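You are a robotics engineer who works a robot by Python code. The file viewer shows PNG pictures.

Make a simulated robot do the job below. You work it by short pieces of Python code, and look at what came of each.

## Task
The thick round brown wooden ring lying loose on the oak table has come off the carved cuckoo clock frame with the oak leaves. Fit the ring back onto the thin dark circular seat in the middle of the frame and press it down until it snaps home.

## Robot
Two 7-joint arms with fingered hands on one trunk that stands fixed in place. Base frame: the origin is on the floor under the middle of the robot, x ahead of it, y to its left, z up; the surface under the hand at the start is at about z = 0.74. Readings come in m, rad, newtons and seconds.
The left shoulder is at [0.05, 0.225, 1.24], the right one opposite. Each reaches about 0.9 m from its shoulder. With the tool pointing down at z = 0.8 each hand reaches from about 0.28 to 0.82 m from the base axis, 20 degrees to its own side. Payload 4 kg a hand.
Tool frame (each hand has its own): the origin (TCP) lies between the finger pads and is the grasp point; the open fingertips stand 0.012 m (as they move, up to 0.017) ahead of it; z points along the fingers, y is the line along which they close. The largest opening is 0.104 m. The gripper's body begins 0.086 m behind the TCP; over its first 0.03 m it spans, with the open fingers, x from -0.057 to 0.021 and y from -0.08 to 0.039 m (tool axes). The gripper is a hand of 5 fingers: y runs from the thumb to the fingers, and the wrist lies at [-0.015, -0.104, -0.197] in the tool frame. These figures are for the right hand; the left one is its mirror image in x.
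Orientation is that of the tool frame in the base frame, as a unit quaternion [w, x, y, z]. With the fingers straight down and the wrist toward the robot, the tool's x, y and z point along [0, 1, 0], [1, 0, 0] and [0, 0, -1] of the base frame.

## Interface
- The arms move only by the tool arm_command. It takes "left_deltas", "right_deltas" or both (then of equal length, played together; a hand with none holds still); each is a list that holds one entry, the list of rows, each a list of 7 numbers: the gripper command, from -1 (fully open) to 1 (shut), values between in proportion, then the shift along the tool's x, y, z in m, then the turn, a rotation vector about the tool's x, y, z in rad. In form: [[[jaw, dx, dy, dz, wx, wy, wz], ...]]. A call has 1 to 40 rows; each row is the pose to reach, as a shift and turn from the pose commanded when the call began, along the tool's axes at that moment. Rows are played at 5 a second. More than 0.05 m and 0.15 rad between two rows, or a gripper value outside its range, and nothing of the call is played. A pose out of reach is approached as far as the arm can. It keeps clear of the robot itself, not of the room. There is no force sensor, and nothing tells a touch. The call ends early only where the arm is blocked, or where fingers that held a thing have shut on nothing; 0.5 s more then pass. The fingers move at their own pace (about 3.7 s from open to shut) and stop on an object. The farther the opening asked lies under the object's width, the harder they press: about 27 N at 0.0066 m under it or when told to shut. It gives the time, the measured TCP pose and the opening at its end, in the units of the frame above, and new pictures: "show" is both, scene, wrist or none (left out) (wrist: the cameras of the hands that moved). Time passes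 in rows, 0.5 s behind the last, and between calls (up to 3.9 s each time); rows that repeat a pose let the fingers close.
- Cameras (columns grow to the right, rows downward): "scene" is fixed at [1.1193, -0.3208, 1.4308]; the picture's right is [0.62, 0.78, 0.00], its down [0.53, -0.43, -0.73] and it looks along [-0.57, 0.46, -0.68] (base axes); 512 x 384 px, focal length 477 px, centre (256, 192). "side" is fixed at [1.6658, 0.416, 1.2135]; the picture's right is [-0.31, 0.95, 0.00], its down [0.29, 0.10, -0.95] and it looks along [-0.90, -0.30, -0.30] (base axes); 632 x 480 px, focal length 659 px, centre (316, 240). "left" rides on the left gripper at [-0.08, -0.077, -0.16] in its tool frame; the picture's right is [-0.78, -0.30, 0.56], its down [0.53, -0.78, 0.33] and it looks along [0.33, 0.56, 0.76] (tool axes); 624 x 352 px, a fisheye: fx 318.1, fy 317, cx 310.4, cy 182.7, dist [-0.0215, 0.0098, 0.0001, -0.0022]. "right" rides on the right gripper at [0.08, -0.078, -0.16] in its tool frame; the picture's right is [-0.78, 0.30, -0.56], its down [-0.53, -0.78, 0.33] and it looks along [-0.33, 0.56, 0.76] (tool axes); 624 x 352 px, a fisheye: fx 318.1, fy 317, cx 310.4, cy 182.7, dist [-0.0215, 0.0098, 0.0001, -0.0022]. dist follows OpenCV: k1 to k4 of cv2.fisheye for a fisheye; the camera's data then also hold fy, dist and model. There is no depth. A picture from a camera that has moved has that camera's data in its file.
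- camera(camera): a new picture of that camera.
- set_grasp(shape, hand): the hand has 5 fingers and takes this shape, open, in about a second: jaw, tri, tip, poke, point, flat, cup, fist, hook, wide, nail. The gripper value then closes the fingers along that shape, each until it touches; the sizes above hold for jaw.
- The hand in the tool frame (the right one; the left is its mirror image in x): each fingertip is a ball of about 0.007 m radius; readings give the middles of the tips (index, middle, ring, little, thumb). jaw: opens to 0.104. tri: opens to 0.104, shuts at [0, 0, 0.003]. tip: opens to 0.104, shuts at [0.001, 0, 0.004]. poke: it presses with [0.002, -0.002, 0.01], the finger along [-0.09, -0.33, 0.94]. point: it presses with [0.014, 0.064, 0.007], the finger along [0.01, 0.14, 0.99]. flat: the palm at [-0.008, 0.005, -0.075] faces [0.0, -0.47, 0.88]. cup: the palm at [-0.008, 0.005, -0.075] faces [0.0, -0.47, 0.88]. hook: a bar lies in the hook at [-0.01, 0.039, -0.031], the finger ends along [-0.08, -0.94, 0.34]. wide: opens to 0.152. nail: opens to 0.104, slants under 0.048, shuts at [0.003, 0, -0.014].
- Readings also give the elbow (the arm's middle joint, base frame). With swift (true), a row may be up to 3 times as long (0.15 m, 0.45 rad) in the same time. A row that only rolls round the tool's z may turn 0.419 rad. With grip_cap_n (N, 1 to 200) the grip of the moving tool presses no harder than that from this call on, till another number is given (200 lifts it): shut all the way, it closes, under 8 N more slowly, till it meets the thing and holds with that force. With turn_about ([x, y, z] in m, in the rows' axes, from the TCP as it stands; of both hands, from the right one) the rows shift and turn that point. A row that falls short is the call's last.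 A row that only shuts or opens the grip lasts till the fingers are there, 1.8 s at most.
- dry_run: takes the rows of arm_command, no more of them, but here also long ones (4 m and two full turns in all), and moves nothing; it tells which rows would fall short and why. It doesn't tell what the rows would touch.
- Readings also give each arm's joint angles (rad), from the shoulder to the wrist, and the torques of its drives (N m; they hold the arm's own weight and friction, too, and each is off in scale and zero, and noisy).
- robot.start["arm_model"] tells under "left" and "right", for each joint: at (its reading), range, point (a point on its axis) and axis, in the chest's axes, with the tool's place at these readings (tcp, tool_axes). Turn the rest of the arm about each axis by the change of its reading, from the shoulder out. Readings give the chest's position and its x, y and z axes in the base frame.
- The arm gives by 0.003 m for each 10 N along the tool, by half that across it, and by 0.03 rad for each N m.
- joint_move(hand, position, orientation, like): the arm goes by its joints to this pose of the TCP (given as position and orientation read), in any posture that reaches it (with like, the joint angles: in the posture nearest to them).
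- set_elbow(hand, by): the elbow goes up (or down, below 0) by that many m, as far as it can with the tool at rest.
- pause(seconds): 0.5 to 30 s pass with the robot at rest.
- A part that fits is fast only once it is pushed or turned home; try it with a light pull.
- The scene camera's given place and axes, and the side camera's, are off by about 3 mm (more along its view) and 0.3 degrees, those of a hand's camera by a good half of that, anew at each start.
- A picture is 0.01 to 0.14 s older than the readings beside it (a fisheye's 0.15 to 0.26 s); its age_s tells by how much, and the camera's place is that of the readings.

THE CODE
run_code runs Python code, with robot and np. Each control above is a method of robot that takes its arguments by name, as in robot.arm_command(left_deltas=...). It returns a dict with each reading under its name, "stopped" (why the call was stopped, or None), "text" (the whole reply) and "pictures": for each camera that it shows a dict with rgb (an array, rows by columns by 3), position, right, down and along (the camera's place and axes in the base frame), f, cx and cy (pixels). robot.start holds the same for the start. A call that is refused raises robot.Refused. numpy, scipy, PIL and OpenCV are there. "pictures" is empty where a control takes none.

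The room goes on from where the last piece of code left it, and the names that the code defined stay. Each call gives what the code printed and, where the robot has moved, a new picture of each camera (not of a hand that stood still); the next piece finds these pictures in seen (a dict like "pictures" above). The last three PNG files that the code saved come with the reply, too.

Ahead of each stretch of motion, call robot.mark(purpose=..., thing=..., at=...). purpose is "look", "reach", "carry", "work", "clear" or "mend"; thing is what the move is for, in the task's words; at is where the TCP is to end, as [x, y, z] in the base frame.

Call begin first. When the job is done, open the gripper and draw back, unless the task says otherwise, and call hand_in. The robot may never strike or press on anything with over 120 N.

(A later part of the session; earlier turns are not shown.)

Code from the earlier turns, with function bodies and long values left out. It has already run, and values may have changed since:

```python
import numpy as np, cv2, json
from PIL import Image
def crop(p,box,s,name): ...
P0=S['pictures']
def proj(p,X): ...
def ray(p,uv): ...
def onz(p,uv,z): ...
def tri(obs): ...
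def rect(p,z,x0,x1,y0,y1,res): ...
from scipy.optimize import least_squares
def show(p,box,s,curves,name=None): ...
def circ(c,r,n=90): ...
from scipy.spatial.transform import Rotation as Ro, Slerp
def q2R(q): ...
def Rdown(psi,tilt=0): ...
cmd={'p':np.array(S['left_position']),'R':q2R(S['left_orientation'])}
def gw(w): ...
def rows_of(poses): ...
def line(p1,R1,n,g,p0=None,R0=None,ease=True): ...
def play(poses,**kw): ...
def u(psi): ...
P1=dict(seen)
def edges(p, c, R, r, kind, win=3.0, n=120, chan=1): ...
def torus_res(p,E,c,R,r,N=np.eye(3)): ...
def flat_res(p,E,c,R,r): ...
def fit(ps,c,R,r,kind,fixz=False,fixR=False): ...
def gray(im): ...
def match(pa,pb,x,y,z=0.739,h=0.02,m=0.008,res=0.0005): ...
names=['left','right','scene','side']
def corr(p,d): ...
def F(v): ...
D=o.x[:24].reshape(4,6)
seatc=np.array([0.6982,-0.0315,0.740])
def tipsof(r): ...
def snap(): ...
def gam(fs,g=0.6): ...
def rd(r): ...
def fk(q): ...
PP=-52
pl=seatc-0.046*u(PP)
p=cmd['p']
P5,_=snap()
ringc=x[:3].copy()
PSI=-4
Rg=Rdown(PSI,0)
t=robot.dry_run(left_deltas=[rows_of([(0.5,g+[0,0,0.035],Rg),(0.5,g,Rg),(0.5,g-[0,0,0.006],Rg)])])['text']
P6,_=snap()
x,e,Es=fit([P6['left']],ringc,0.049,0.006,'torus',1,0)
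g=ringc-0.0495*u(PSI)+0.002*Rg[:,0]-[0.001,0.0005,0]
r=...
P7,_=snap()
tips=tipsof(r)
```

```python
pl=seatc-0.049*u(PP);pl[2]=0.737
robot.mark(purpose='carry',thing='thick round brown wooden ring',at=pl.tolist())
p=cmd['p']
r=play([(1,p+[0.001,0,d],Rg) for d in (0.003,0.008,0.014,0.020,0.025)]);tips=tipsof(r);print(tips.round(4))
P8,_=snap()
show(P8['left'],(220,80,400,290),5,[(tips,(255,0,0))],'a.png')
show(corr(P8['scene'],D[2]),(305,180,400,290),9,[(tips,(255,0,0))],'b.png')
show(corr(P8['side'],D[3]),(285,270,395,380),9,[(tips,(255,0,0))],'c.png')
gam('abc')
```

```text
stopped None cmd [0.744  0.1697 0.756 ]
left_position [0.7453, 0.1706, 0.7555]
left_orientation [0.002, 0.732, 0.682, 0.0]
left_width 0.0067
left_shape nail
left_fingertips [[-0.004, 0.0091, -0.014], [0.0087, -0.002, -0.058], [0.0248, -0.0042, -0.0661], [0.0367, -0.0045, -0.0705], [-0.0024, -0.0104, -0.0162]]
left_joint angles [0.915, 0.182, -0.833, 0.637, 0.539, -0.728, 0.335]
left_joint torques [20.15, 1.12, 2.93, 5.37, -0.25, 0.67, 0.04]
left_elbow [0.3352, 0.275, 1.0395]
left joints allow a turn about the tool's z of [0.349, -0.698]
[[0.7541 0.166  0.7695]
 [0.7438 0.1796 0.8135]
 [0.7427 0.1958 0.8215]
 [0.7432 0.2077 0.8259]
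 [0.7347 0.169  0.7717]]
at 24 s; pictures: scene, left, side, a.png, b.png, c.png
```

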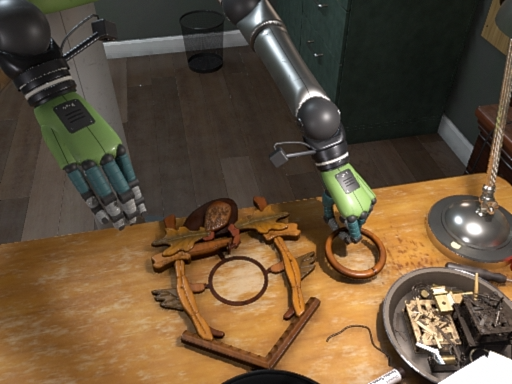

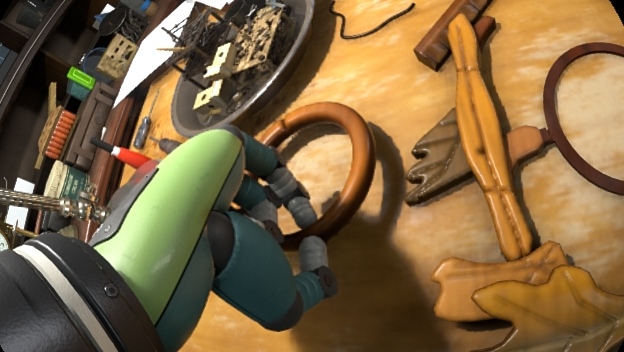

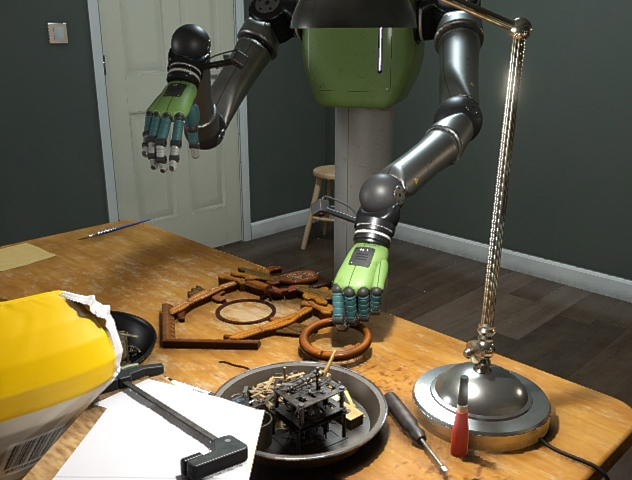

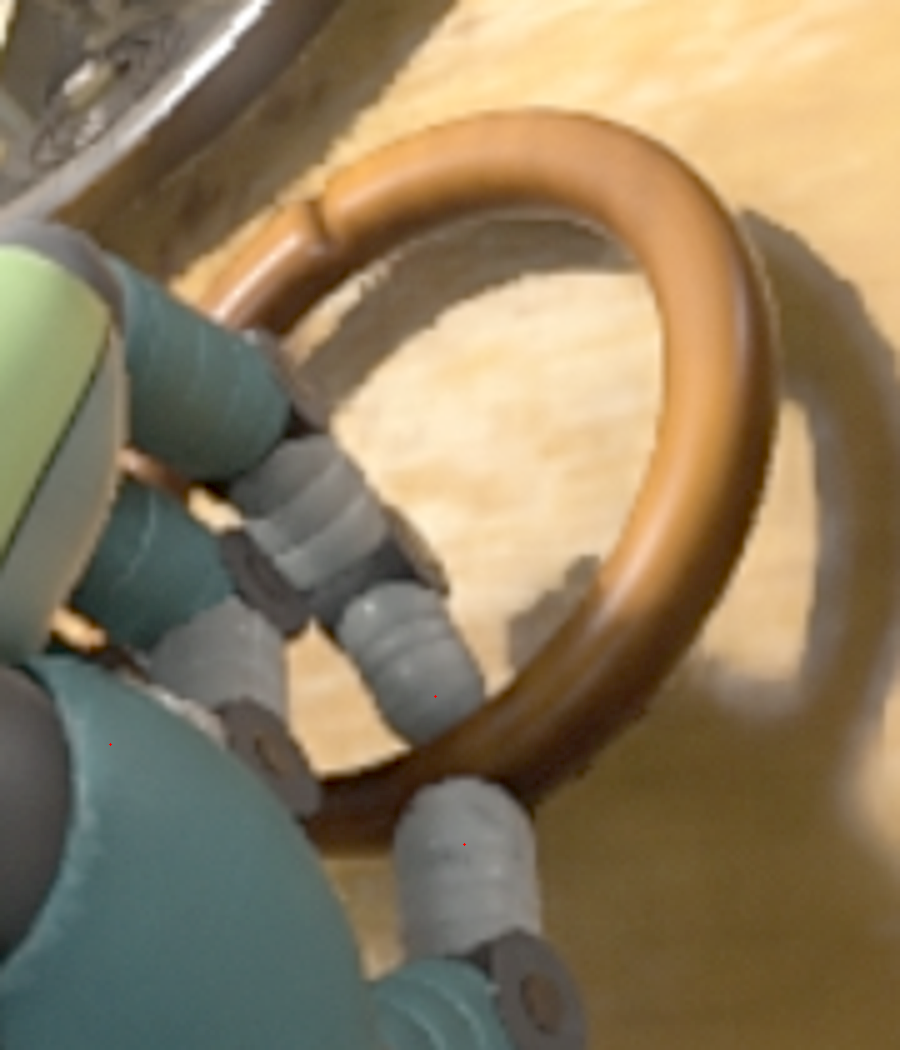

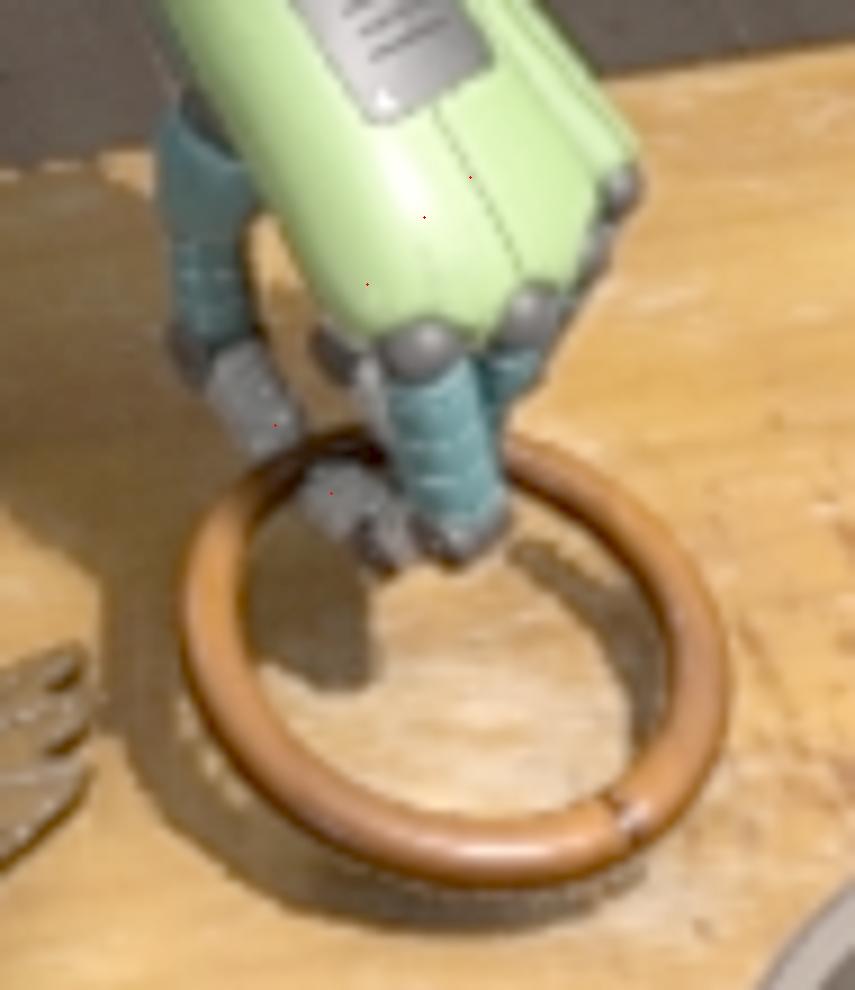

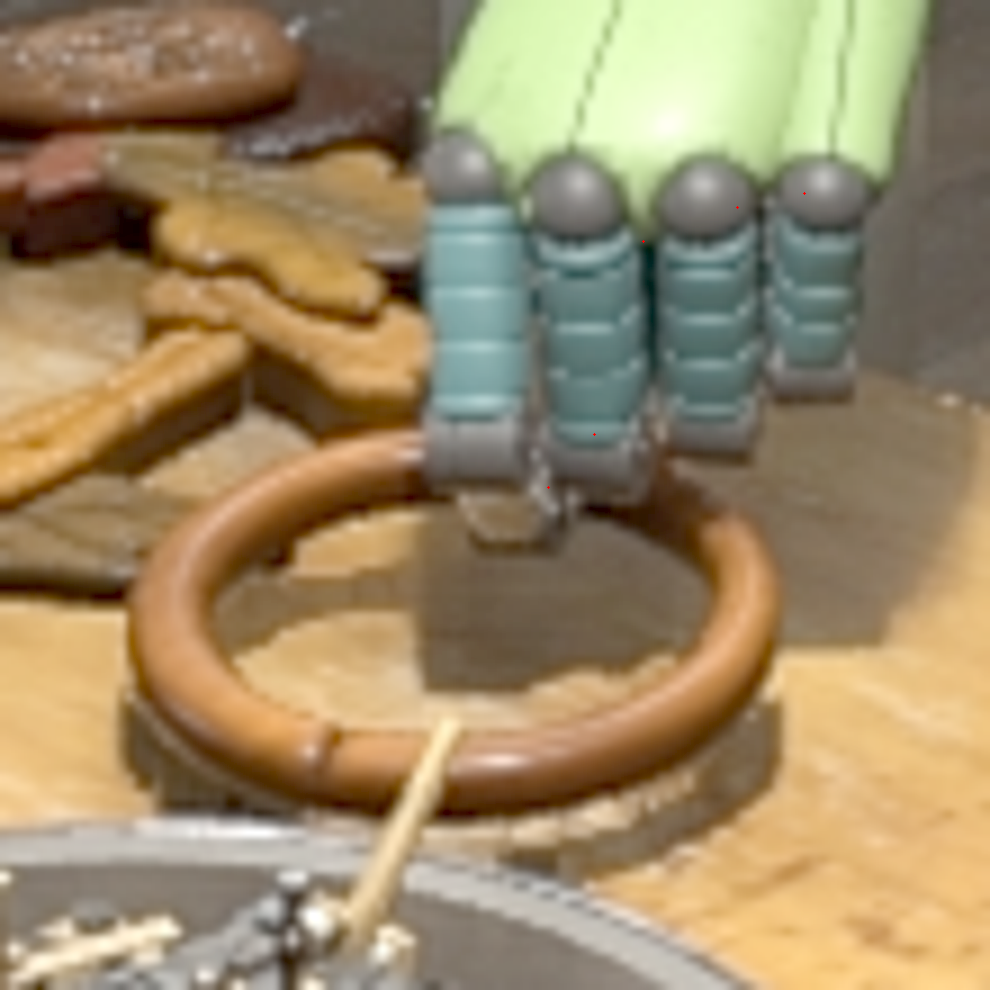

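```python
def edges3(p,c,N,R=0.049,r=0.006,win=3,n=120):
    q=dict(p);q['position']=N.T@(p['position']-c)
    for k in('right','down','along'):q[k]=N.T@p[k]
    return edges(q,np.zeros(3),R,r,'torus',win,n)
def fit3(ps,c,t=(0,0),R=0.049,r=0.0061,wins=(5,3,2.5,2),W=None):
    x=np.r_[c,t];W=W or [1]*len(ps)
    Nf=lambda x:Ro.from_rotvec([x[3],x[4],0]).as_matrix()
    for win in wins:
        Es=[edges3(p,x[:3],Nf(x),R,r,win) for p in ps]
        o=least_squares(lambda x:np.concatenate([w*torus_res(p,E,x[:3],R,r,Nf(x)) for p,E,w in zip(ps,Es,W)]),x,loss='cauchy',f_scale=0.0003,x_scale=[.001]*3+[.02]*2);x=o.x
    return x,Nf(x),np.median(abs(o.fun))
def cc(P):return {k:corr(P[k],D[names.index(k)]) for k in P}
C8=cc(P8)
x,N,e=fit3([P8['left'],C8['side'],C8['scene']],[0.792,0.163,0.763],(0,0.08),W=[1,.4,.4]);print(x.round(4),e)
Rm=q2R(r['left_orientation']);off=Rm.T@(x[:3]-r['left_position']);print('in hand',off.round(4))
show(P8['left'],(220,80,400,290),5,[(circ([0,0,0],0.049)@N.T+x[:3],(0,255,0))],'a.png')
bk=np.array([0.648,-0.011,0.765]);ims=[]
for p in (P0['left'],P5['left'],P1['left'],C8['right'],C8['scene'],C8['side']):
    c=proj(p,bk).astype(int);box=(c[0]-22,c[1]-22,c[0]+22,c[1]+22);print(box)
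    ims.append(show(p,box,10,[]))
Image.fromarray(np.vstack([np.hstack(ims[:3]),np.hstack(ims[3:])])).save('b.png');gam('b',0.55)
```

```text
[0.7925 0.1625 0.7612 0.0098 0.1211] 0.0003189955168551844
in hand [-0.0047  0.0477 -0.0055]
(np.int64(559), np.int64(108), np.int64(603), np.int64(152))
(np.int64(592), np.int64(91), np.int64(636), np.int64(135))
(np.int64(601), np.int64(88), np.int64(645), np.int64(132))
(np.int64(89), np.int64(151), np.int64(133), np.int64(195))
(np.int64(208), np.int64(226), np.int64(252), np.int64(270))
(np.int64(245), np.int64(267), np.int64(289), np.int64(311))
at 24 s; pictures: a.png, b.png
```

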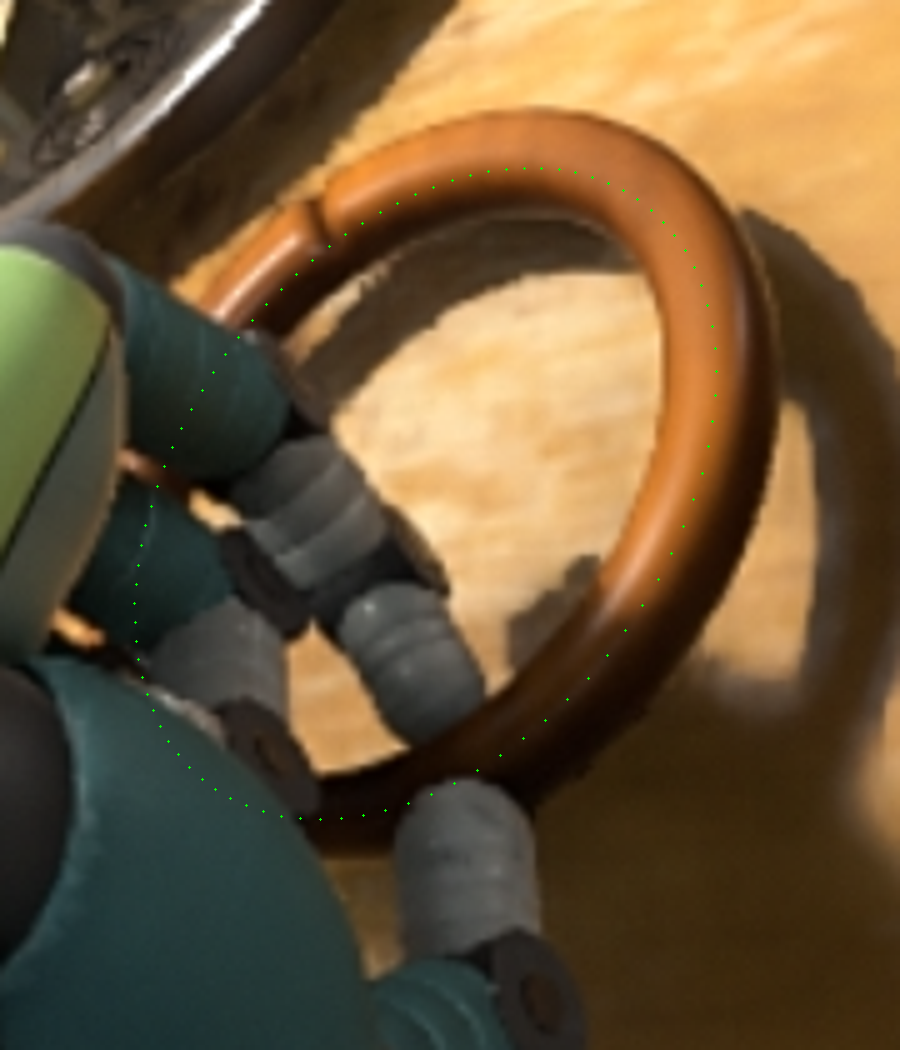

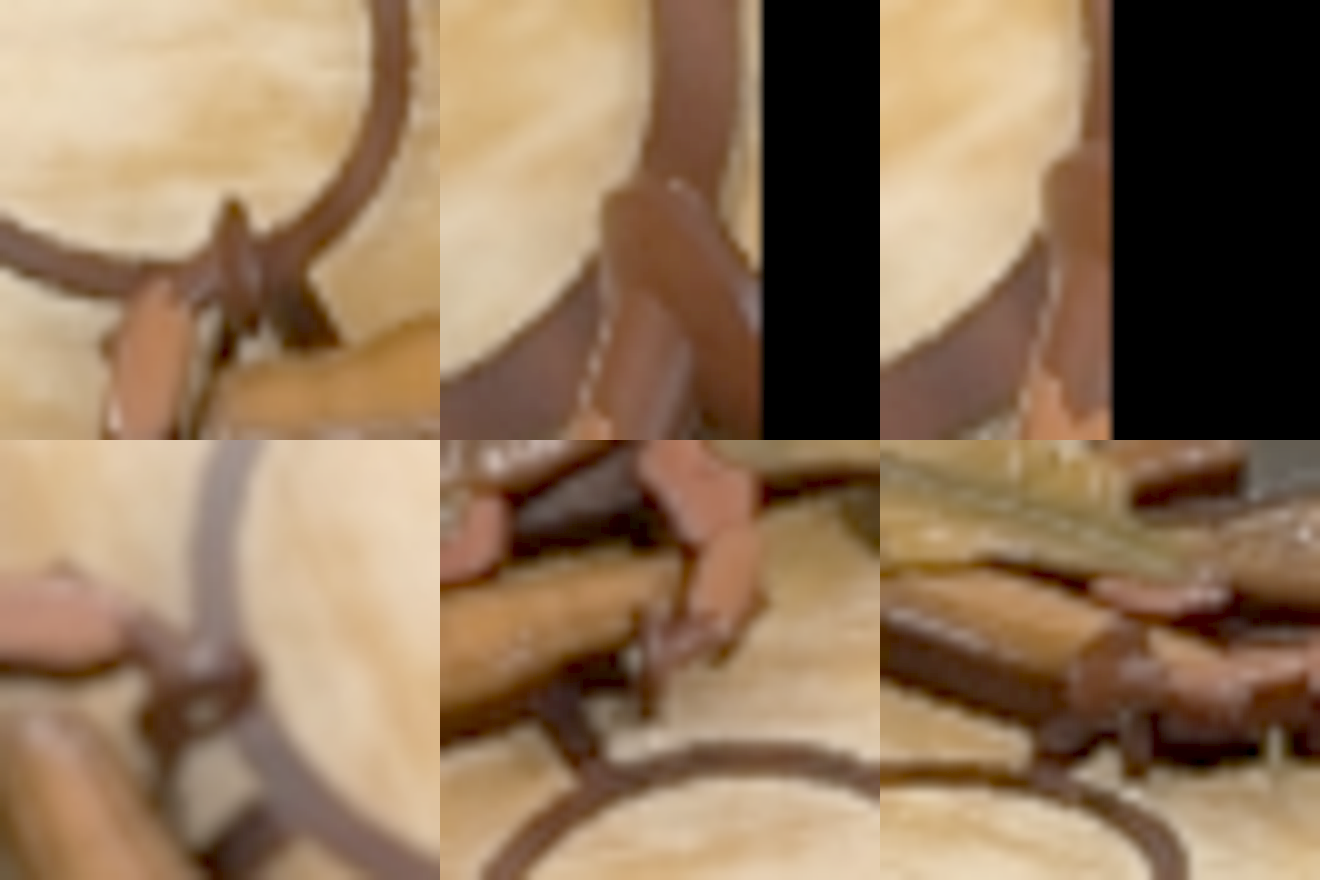

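```python
b,e=tri([(P0['left'],(582.2,128.3)),(P5['left'],(611.5,109.5)),(C8['right'],(114.5,174.5)),(C8['scene'],(229,251))]);print(b,e,np.hypot(*(b-seatc)[:2]))
PP=-57;Rp=Rdown(PP,5)
tgt=np.r_[(seatc+0.007*u(-20))[:2],0.786]-Rp@off
p0=cmd['p'].copy();n=16;poses=[];sl=Slerp([0,1],Ro.from_matrix([cmd['R'],Rp]))
c1=p0+[0,-0.005,0.06];c2=tgt+[0.008,0.02,0.035]
for i in range(1,n+1):
    t=i/n;s=t*t*(3-2*t)
    poses.append((1,(1-s)**3*p0+3*s*(1-s)**2*c1+3*s*s*(1-s)*c2+s**3*tgt,sl(s**1.3).as_matrix()))
print(np.array([p+R@off for _,p,R in poses]).round(3))
t=robot.dry_run(left_deltas=[rows_of(poses)])['text'];print(t)
assert 'every row' in t
robot.mark(purpose='carry',thing='thick round brown wooden ring',at=(np.r_[seatc[:2],0.748]-Rp@off).tolist())
r=play(poses);tips=tipsof(r)
def meas(r,t0=(0,0)):
    P,_=snap();C=cc(P);Rm=q2R(r['left_orientation'])
    x,N,e=fit3([P['left'],C['side'],C['scene'],C['right']],r['left_position']+Rm@off,t0,W=[1,.4,.4,.4]);print('ring',x.round(4),round(e,5),'in hand',(Rm.T@(x[:3]-r['left_position'])).round(4))
    cv=[(circ([0,0,0],0.049)@N.T+x[:3],(0,255,0)),(circ(seatc,0.049),(0,255,255)),(tipsof(r)[[0,4]],(255,0,0))]
    show(P['left'],(220,70,440,300),5,cv,'a.png');show(C['scene'],(185,205,295,320),8,cv,'b.png');show(C['side'],(190,250,310,345),9,cv,'c.png');gam('abc')
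    return P,x,N
P9,x,N=meas(r)
```

```text
[ 0.65092675 -0.01489007  0.76287976] [array([0.3, 0.6]), array([ 0.6, -0.7]), array([ 0.4, -0.1]), array([0.6, 0.1])] 0.05010638192854491
[[ 0.791  0.161  0.764]
 [ 0.791  0.16   0.769]
 [ 0.79   0.155  0.777]
 [ 0.787  0.147  0.785]
 [ 0.782  0.134  0.794]
 [ 0.776  0.116  0.801]
 [ 0.767  0.094  0.806]
 [ 0.757  0.07   0.809]
 [ 0.747  0.045  0.809]
 [ 0.736  0.022  0.807]
 [ 0.727  0.003  0.804]
 [ 0.719 -0.012  0.799]
 [ 0.713 -0.023  0.794]
 [ 0.708 -0.03   0.79 ]
 [ 0.706 -0.033  0.787]
 [ 0.705 -0.034  0.786]]
every row is in reach
left fingertips at the last pose, as now bent (base frame): [[0.685, 0.0, 0.791], [0.687, 0.02, 0.834], [0.7, 0.03, 0.842], [0.709, 0.038, 0.846], [0.676, 0.018, 0.791]]
stopped None cmd [0.6831 0.0081 0.7763]
left_position [0.6838, 0.0081, 0.7757]
left_orientation [0.041, 0.958, 0.284, 0.013]
left_width 0.0067
left_shape nail
left_fingertips [[-0.004, 0.0091, -0.014], [0.0087, -0.002, -0.058], [0.0248, -0.0042, -0.0661], [0.0367, -0.0045, -0.0705], [-0.0026, -0.0112, -0.0151]]
left_joint angles [0.904, 0.094, -0.864, 0.702, 1.208, -0.817, -0.799]
left_joint torques [20.72, -1.39, 3.56, 5.63, 0.45, 0.54, 0.03]
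left_elbow [0.3336, 0.2418, 1.0312]
left joints allow a turn about the tool's z of [0.175, -1.92]
ring [ 0.7074 -0.0313  0.7849 -0.0304 -0.0158] 0.00041 in hand [-0.0016  0.0465 -0.0052]
at 28 s; pictures: scene, left, side, a.png, b.png, c.png
```

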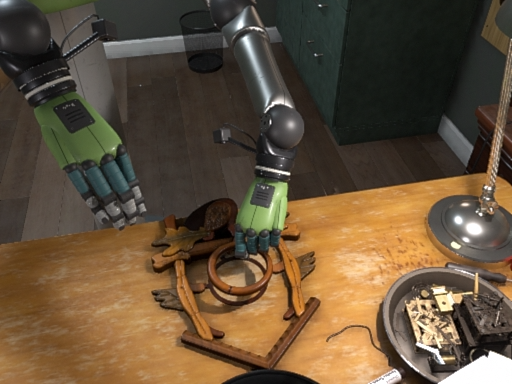

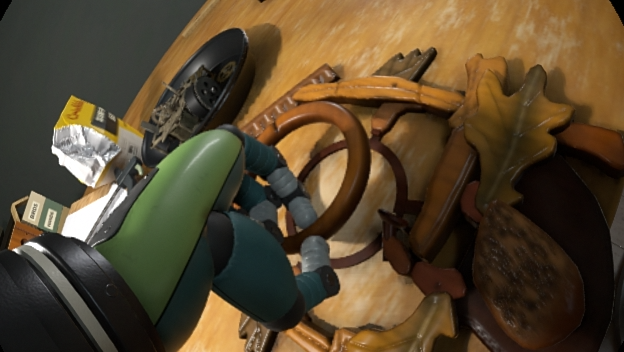

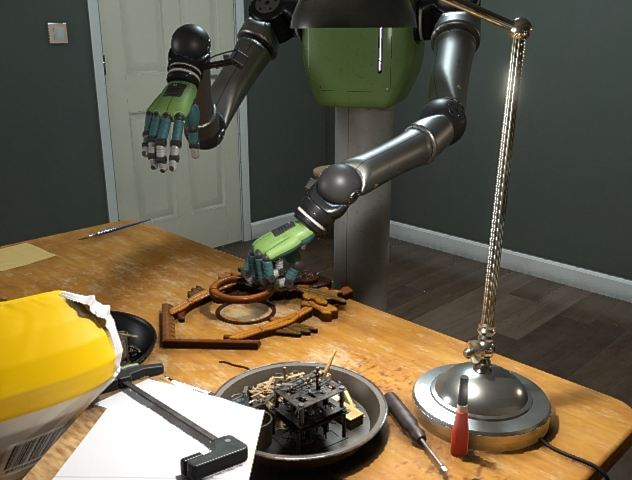

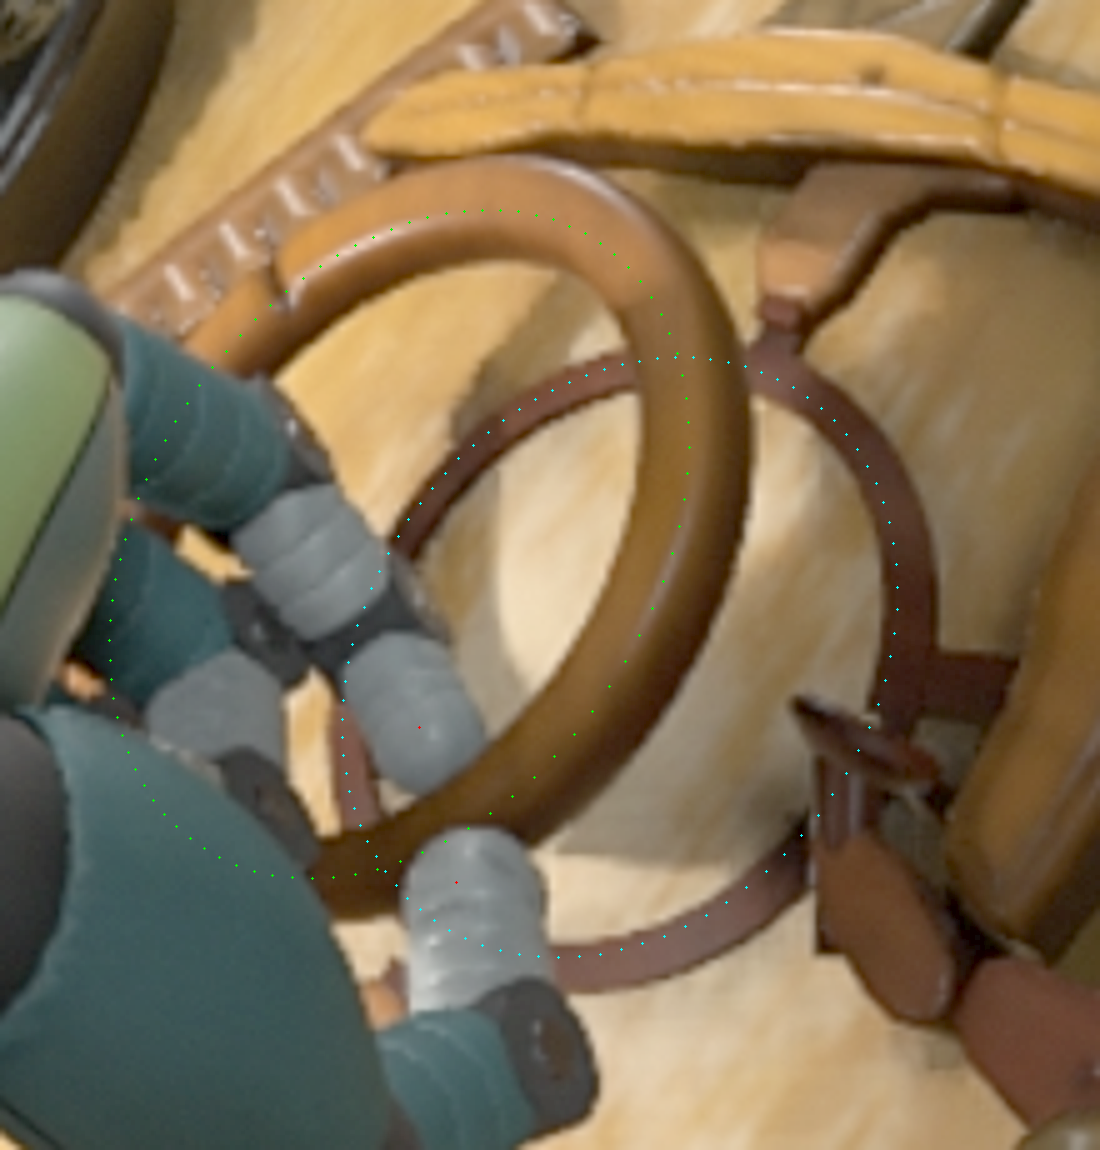

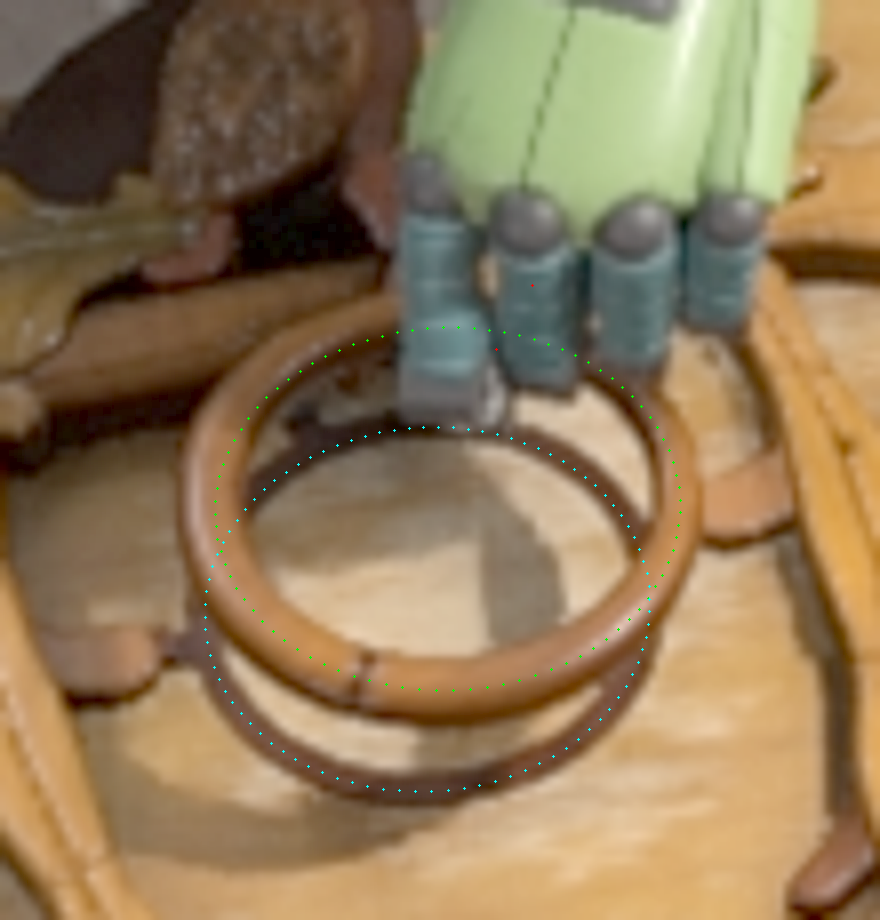

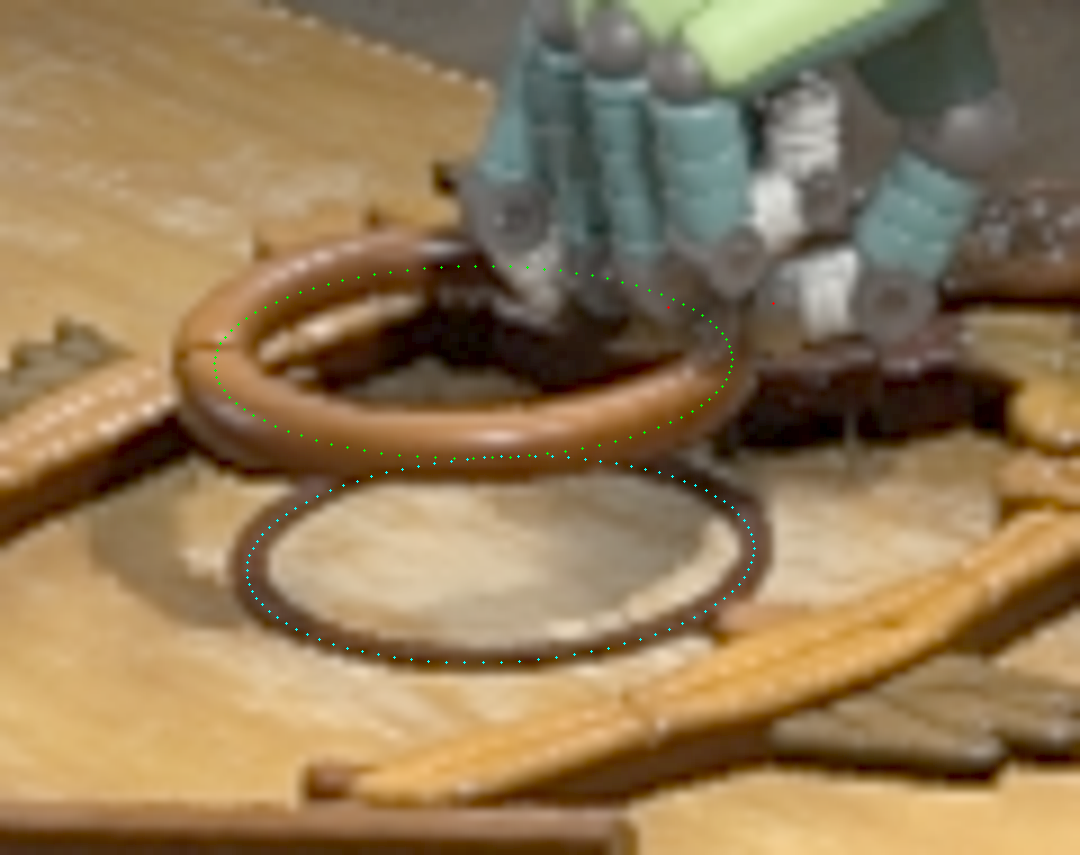

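```python
print(tri([(P0['left'],(582.2,128.3)),(P5['left'],(611.5,109.5)),(C8['right'],(114.5,174.5)),(C8['scene'],(229,251)),(P9['left'],(220+795/5,70+703/5))]))
y,e,Es=fit([P9['left']],seatc,0.049,0.0037,'flat',1);print('seat',y.round(4),e)
off=q2R(r['left_orientation']).T@(x[:3]-r['left_position'])
dv=cmd['p']-x[:3]
def rp(o,z):return np.r_[(seatc+o*u(-20))[:2],z]+dv
poses=[(1,rp(o,z)+[0,dy,0],Rp) for o,z,dy in[(0.0085,0.782,0.0022),(0.008,0.775,0.001),(0.008,0.766,0),(0.008,0.758,0),(0.007,0.753,0),(0.0045,0.7505,0),(0.0015,0.7497,0),(0,0.7493,0)]]
robot.mark(purpose='carry',thing='thick round brown wooden ring',at=poses[-1][1].tolist())
r=play(poses)
P10,x,N=meas(r)
```

```text
(array([ 0.65096642, -0.01460601,  0.76275923]), [array([0.2, 0.7]), array([ 0.4, -0.3]), array([ 0.2, -0.3]), array([0.7, 0. ]), array([ 0.4, -1.6])])
seat [ 0.6961 -0.0302  0.74    0.0491  0.0044] 0.0004440496441417297
stopped None cmd [0.6739 0.008  0.7408]
left_position [0.6761, 0.0077, 0.7416]
left_orientation [0.041, 0.958, 0.284, 0.013]
left_width 0.0067
left_shape nail
left_fingertips [[-0.004, 0.0091, -0.014], [0.0087, -0.002, -0.058], [0.0248, -0.0042, -0.0661], [0.0367, -0.0045, -0.0705], [-0.0036, -0.0117, -0.0155]]
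left_joint angles [0.871, 0.061, -0.843, 0.618, 1.227, -0.764, -0.892]
left_joint torques [19.62, -1.08, 3.13, 5.33, 0.52, 0.44, -0.04]
left_elbow [0.3251, 0.2353, 1.0281]
left joints allow a turn about the tool's z of [0.175, -1.745]
ring [ 0.7025 -0.0322  0.7466 -0.025  -0.0824] 0.00045 in hand [ 0.0004  0.0481 -0.0009]
at 30 s; pictures: scene, left, side, a.png, b.png, c.png
```

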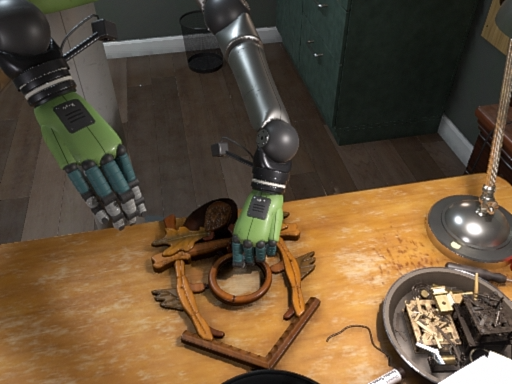

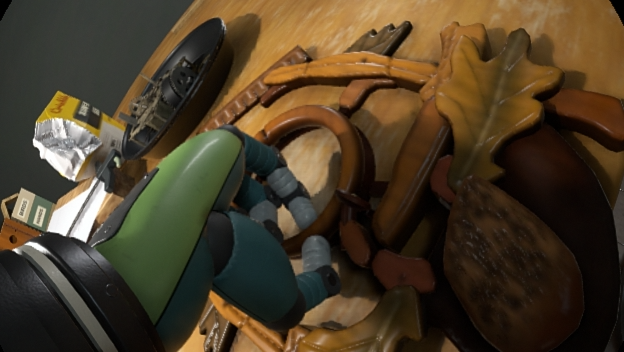

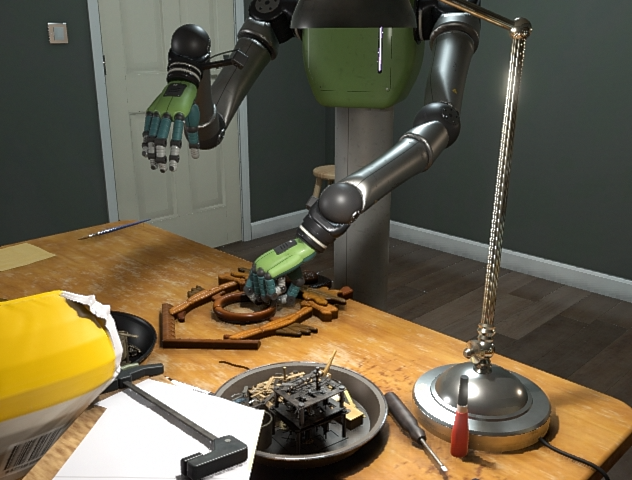

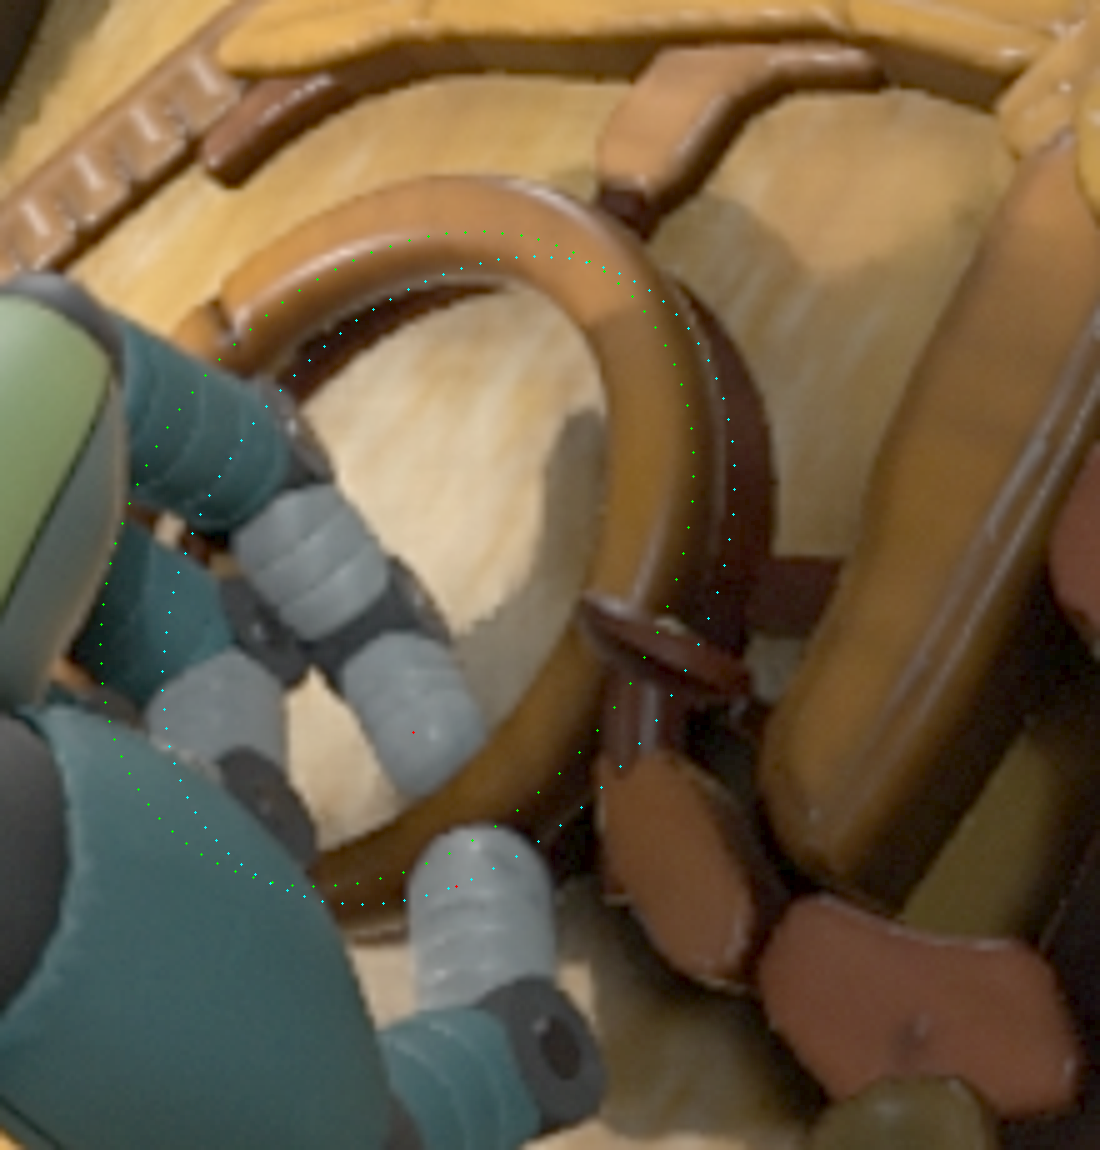

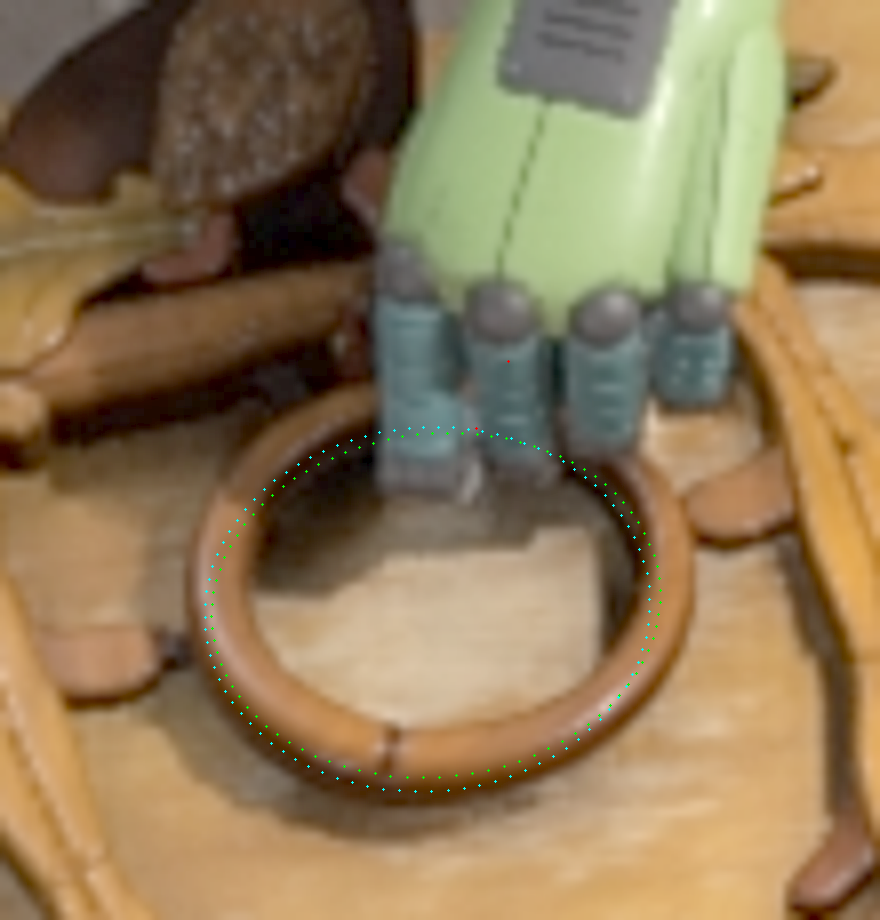

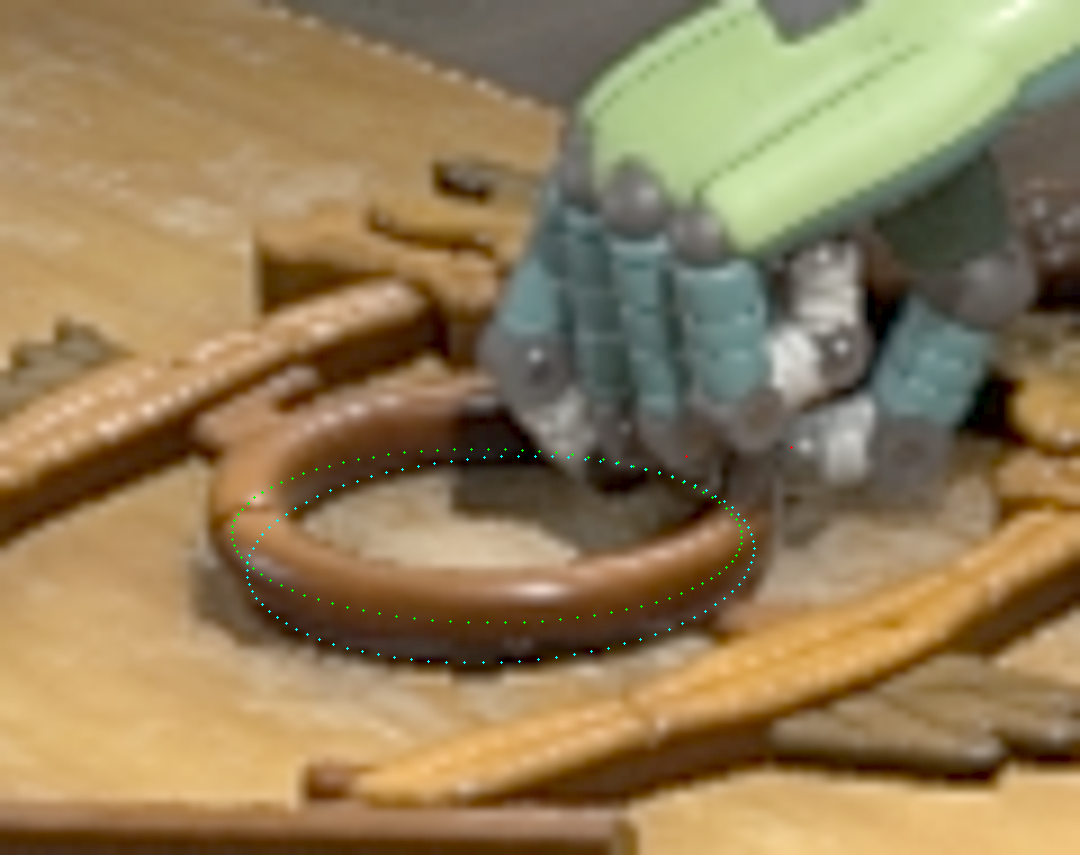

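```python
def pk(o,s,L):return [(np.array(o)+np.array(q[:2])/s,q[2] if len(q)>2 else 0) for q in L]
C=cc(P10)
EL=pk((220,70),5,[(230,280),(300,221),(400,183),(470,175),(550,187),(620,222),(680,290),(720,380),(731,470),(400,292),(480,278),(550,298),(595,360),(608,450),(595,550),(560,640),(500,725),(400,815),(330,850)])
ES=pk((190,250),9,[(210,510),(240,445),(330,398),(450,378),(772,500),(290,510),(500,568),(600,560),(690,520)])
EC=pk((185,205),8,[(188,570),(240,445),(340,385),(692,555),(660,475),(250,590),(300,690),(420,727),(540,695)])
def fitm(ps,Es,W,x0):
    Nf=lambda x:Ro.from_rotvec([x[3],x[4],0]).as_matrix()
    o=least_squares(lambda x:np.concatenate([w*torus_res(p,E,x[:3],0.049,0.006,Nf(x)) for p,E,w in zip(ps,Es,W)]),x0,loss='soft_l1',f_scale=0.0003,x_scale=[.001]*3+[.02]*2)
    return o.x,Nf(o.x),np.median(abs(o.fun))
def sil(p,c,N,R=0.049,r=0.006):
    out=[]
    for a in np.linspace(0,2*np.pi,90,endpoint=False):
        e=N@[np.cos(a),np.sin(a),0];t=N@[-np.sin(a),np.cos(a),0];m=c+R*e;nn=np.cross(t,m-p['position']);nn/=np.linalg.norm(nn);out+=[m+r*nn,m-r*nn]
    return np.array(out)
print('pred',r['left_position']+q2R(r['left_orientation'])@off)
x0=[0.7,-0.032,0.75,0,0]
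print('left only',fitm([P10['left']],[EL],[1],x0)[0].round(4))
print('fixed only',fitm([C['side'],C['scene']],[ES,EC],[1,1],x0)[0].round(4))
x,N,e=fitm([P10['left'],C['side'],C['scene']],[EL,ES,EC],[1,.5,.5],x0);print(x.round(4),e)
Eseat=pk((220,70),5,[(720,325,1),(760,400,1),(775,490,1),(310,408,-1),(380,335,-1),(450,298,-1),(370,941,1)])
o=least_squares(lambda c:flat_res(P10['left'],Eseat,np.r_[c,0.740],0.049,0.0044),seatc[:2]);print('seat in left',o.x,o.fun.round(4))
for k in('scene','side'):print(k,fit([cc(P0)[k]],seatc,0.049,0.0037,'flat',1)[0].round(4))
def ov(P,x,N):
    C=cc(P);C['left']=P['left']
    for k,b,s,f in(('left',(220,70,440,300),5,'a'),('scene',(185,205,295,320),8,'b'),('side',(190,250,310,345),9,'c')):
        show(C[k],b,s,[(sil(C[k],x[:3],N),(0,255,0))],f+'.png')
    gam('abc')
ov(P10,x,N)
```

```text
pred [ 0.69974013 -0.03170449  0.75078578]
left only [ 0.6883 -0.0173  0.7715  0.0889 -0.0271]
fixed only [ 0.7011 -0.0302  0.754  -0.0106 -0.0108]
[ 0.7002 -0.0291  0.7535 -0.0286 -0.0171] 0.0003965815274683832
seat in left [ 0.69668296 -0.02987021] [-0.0009 -0.0005 -0.0001 -0.0024  0.0004  0.0009 -0.0012]
scene [ 0.6976 -0.0311  0.74    0.0494  0.004 ]
side [ 0.6972 -0.0315  0.74    0.049   0.0053]
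at 30 s; pictures: a.png, b.png, c.png
```

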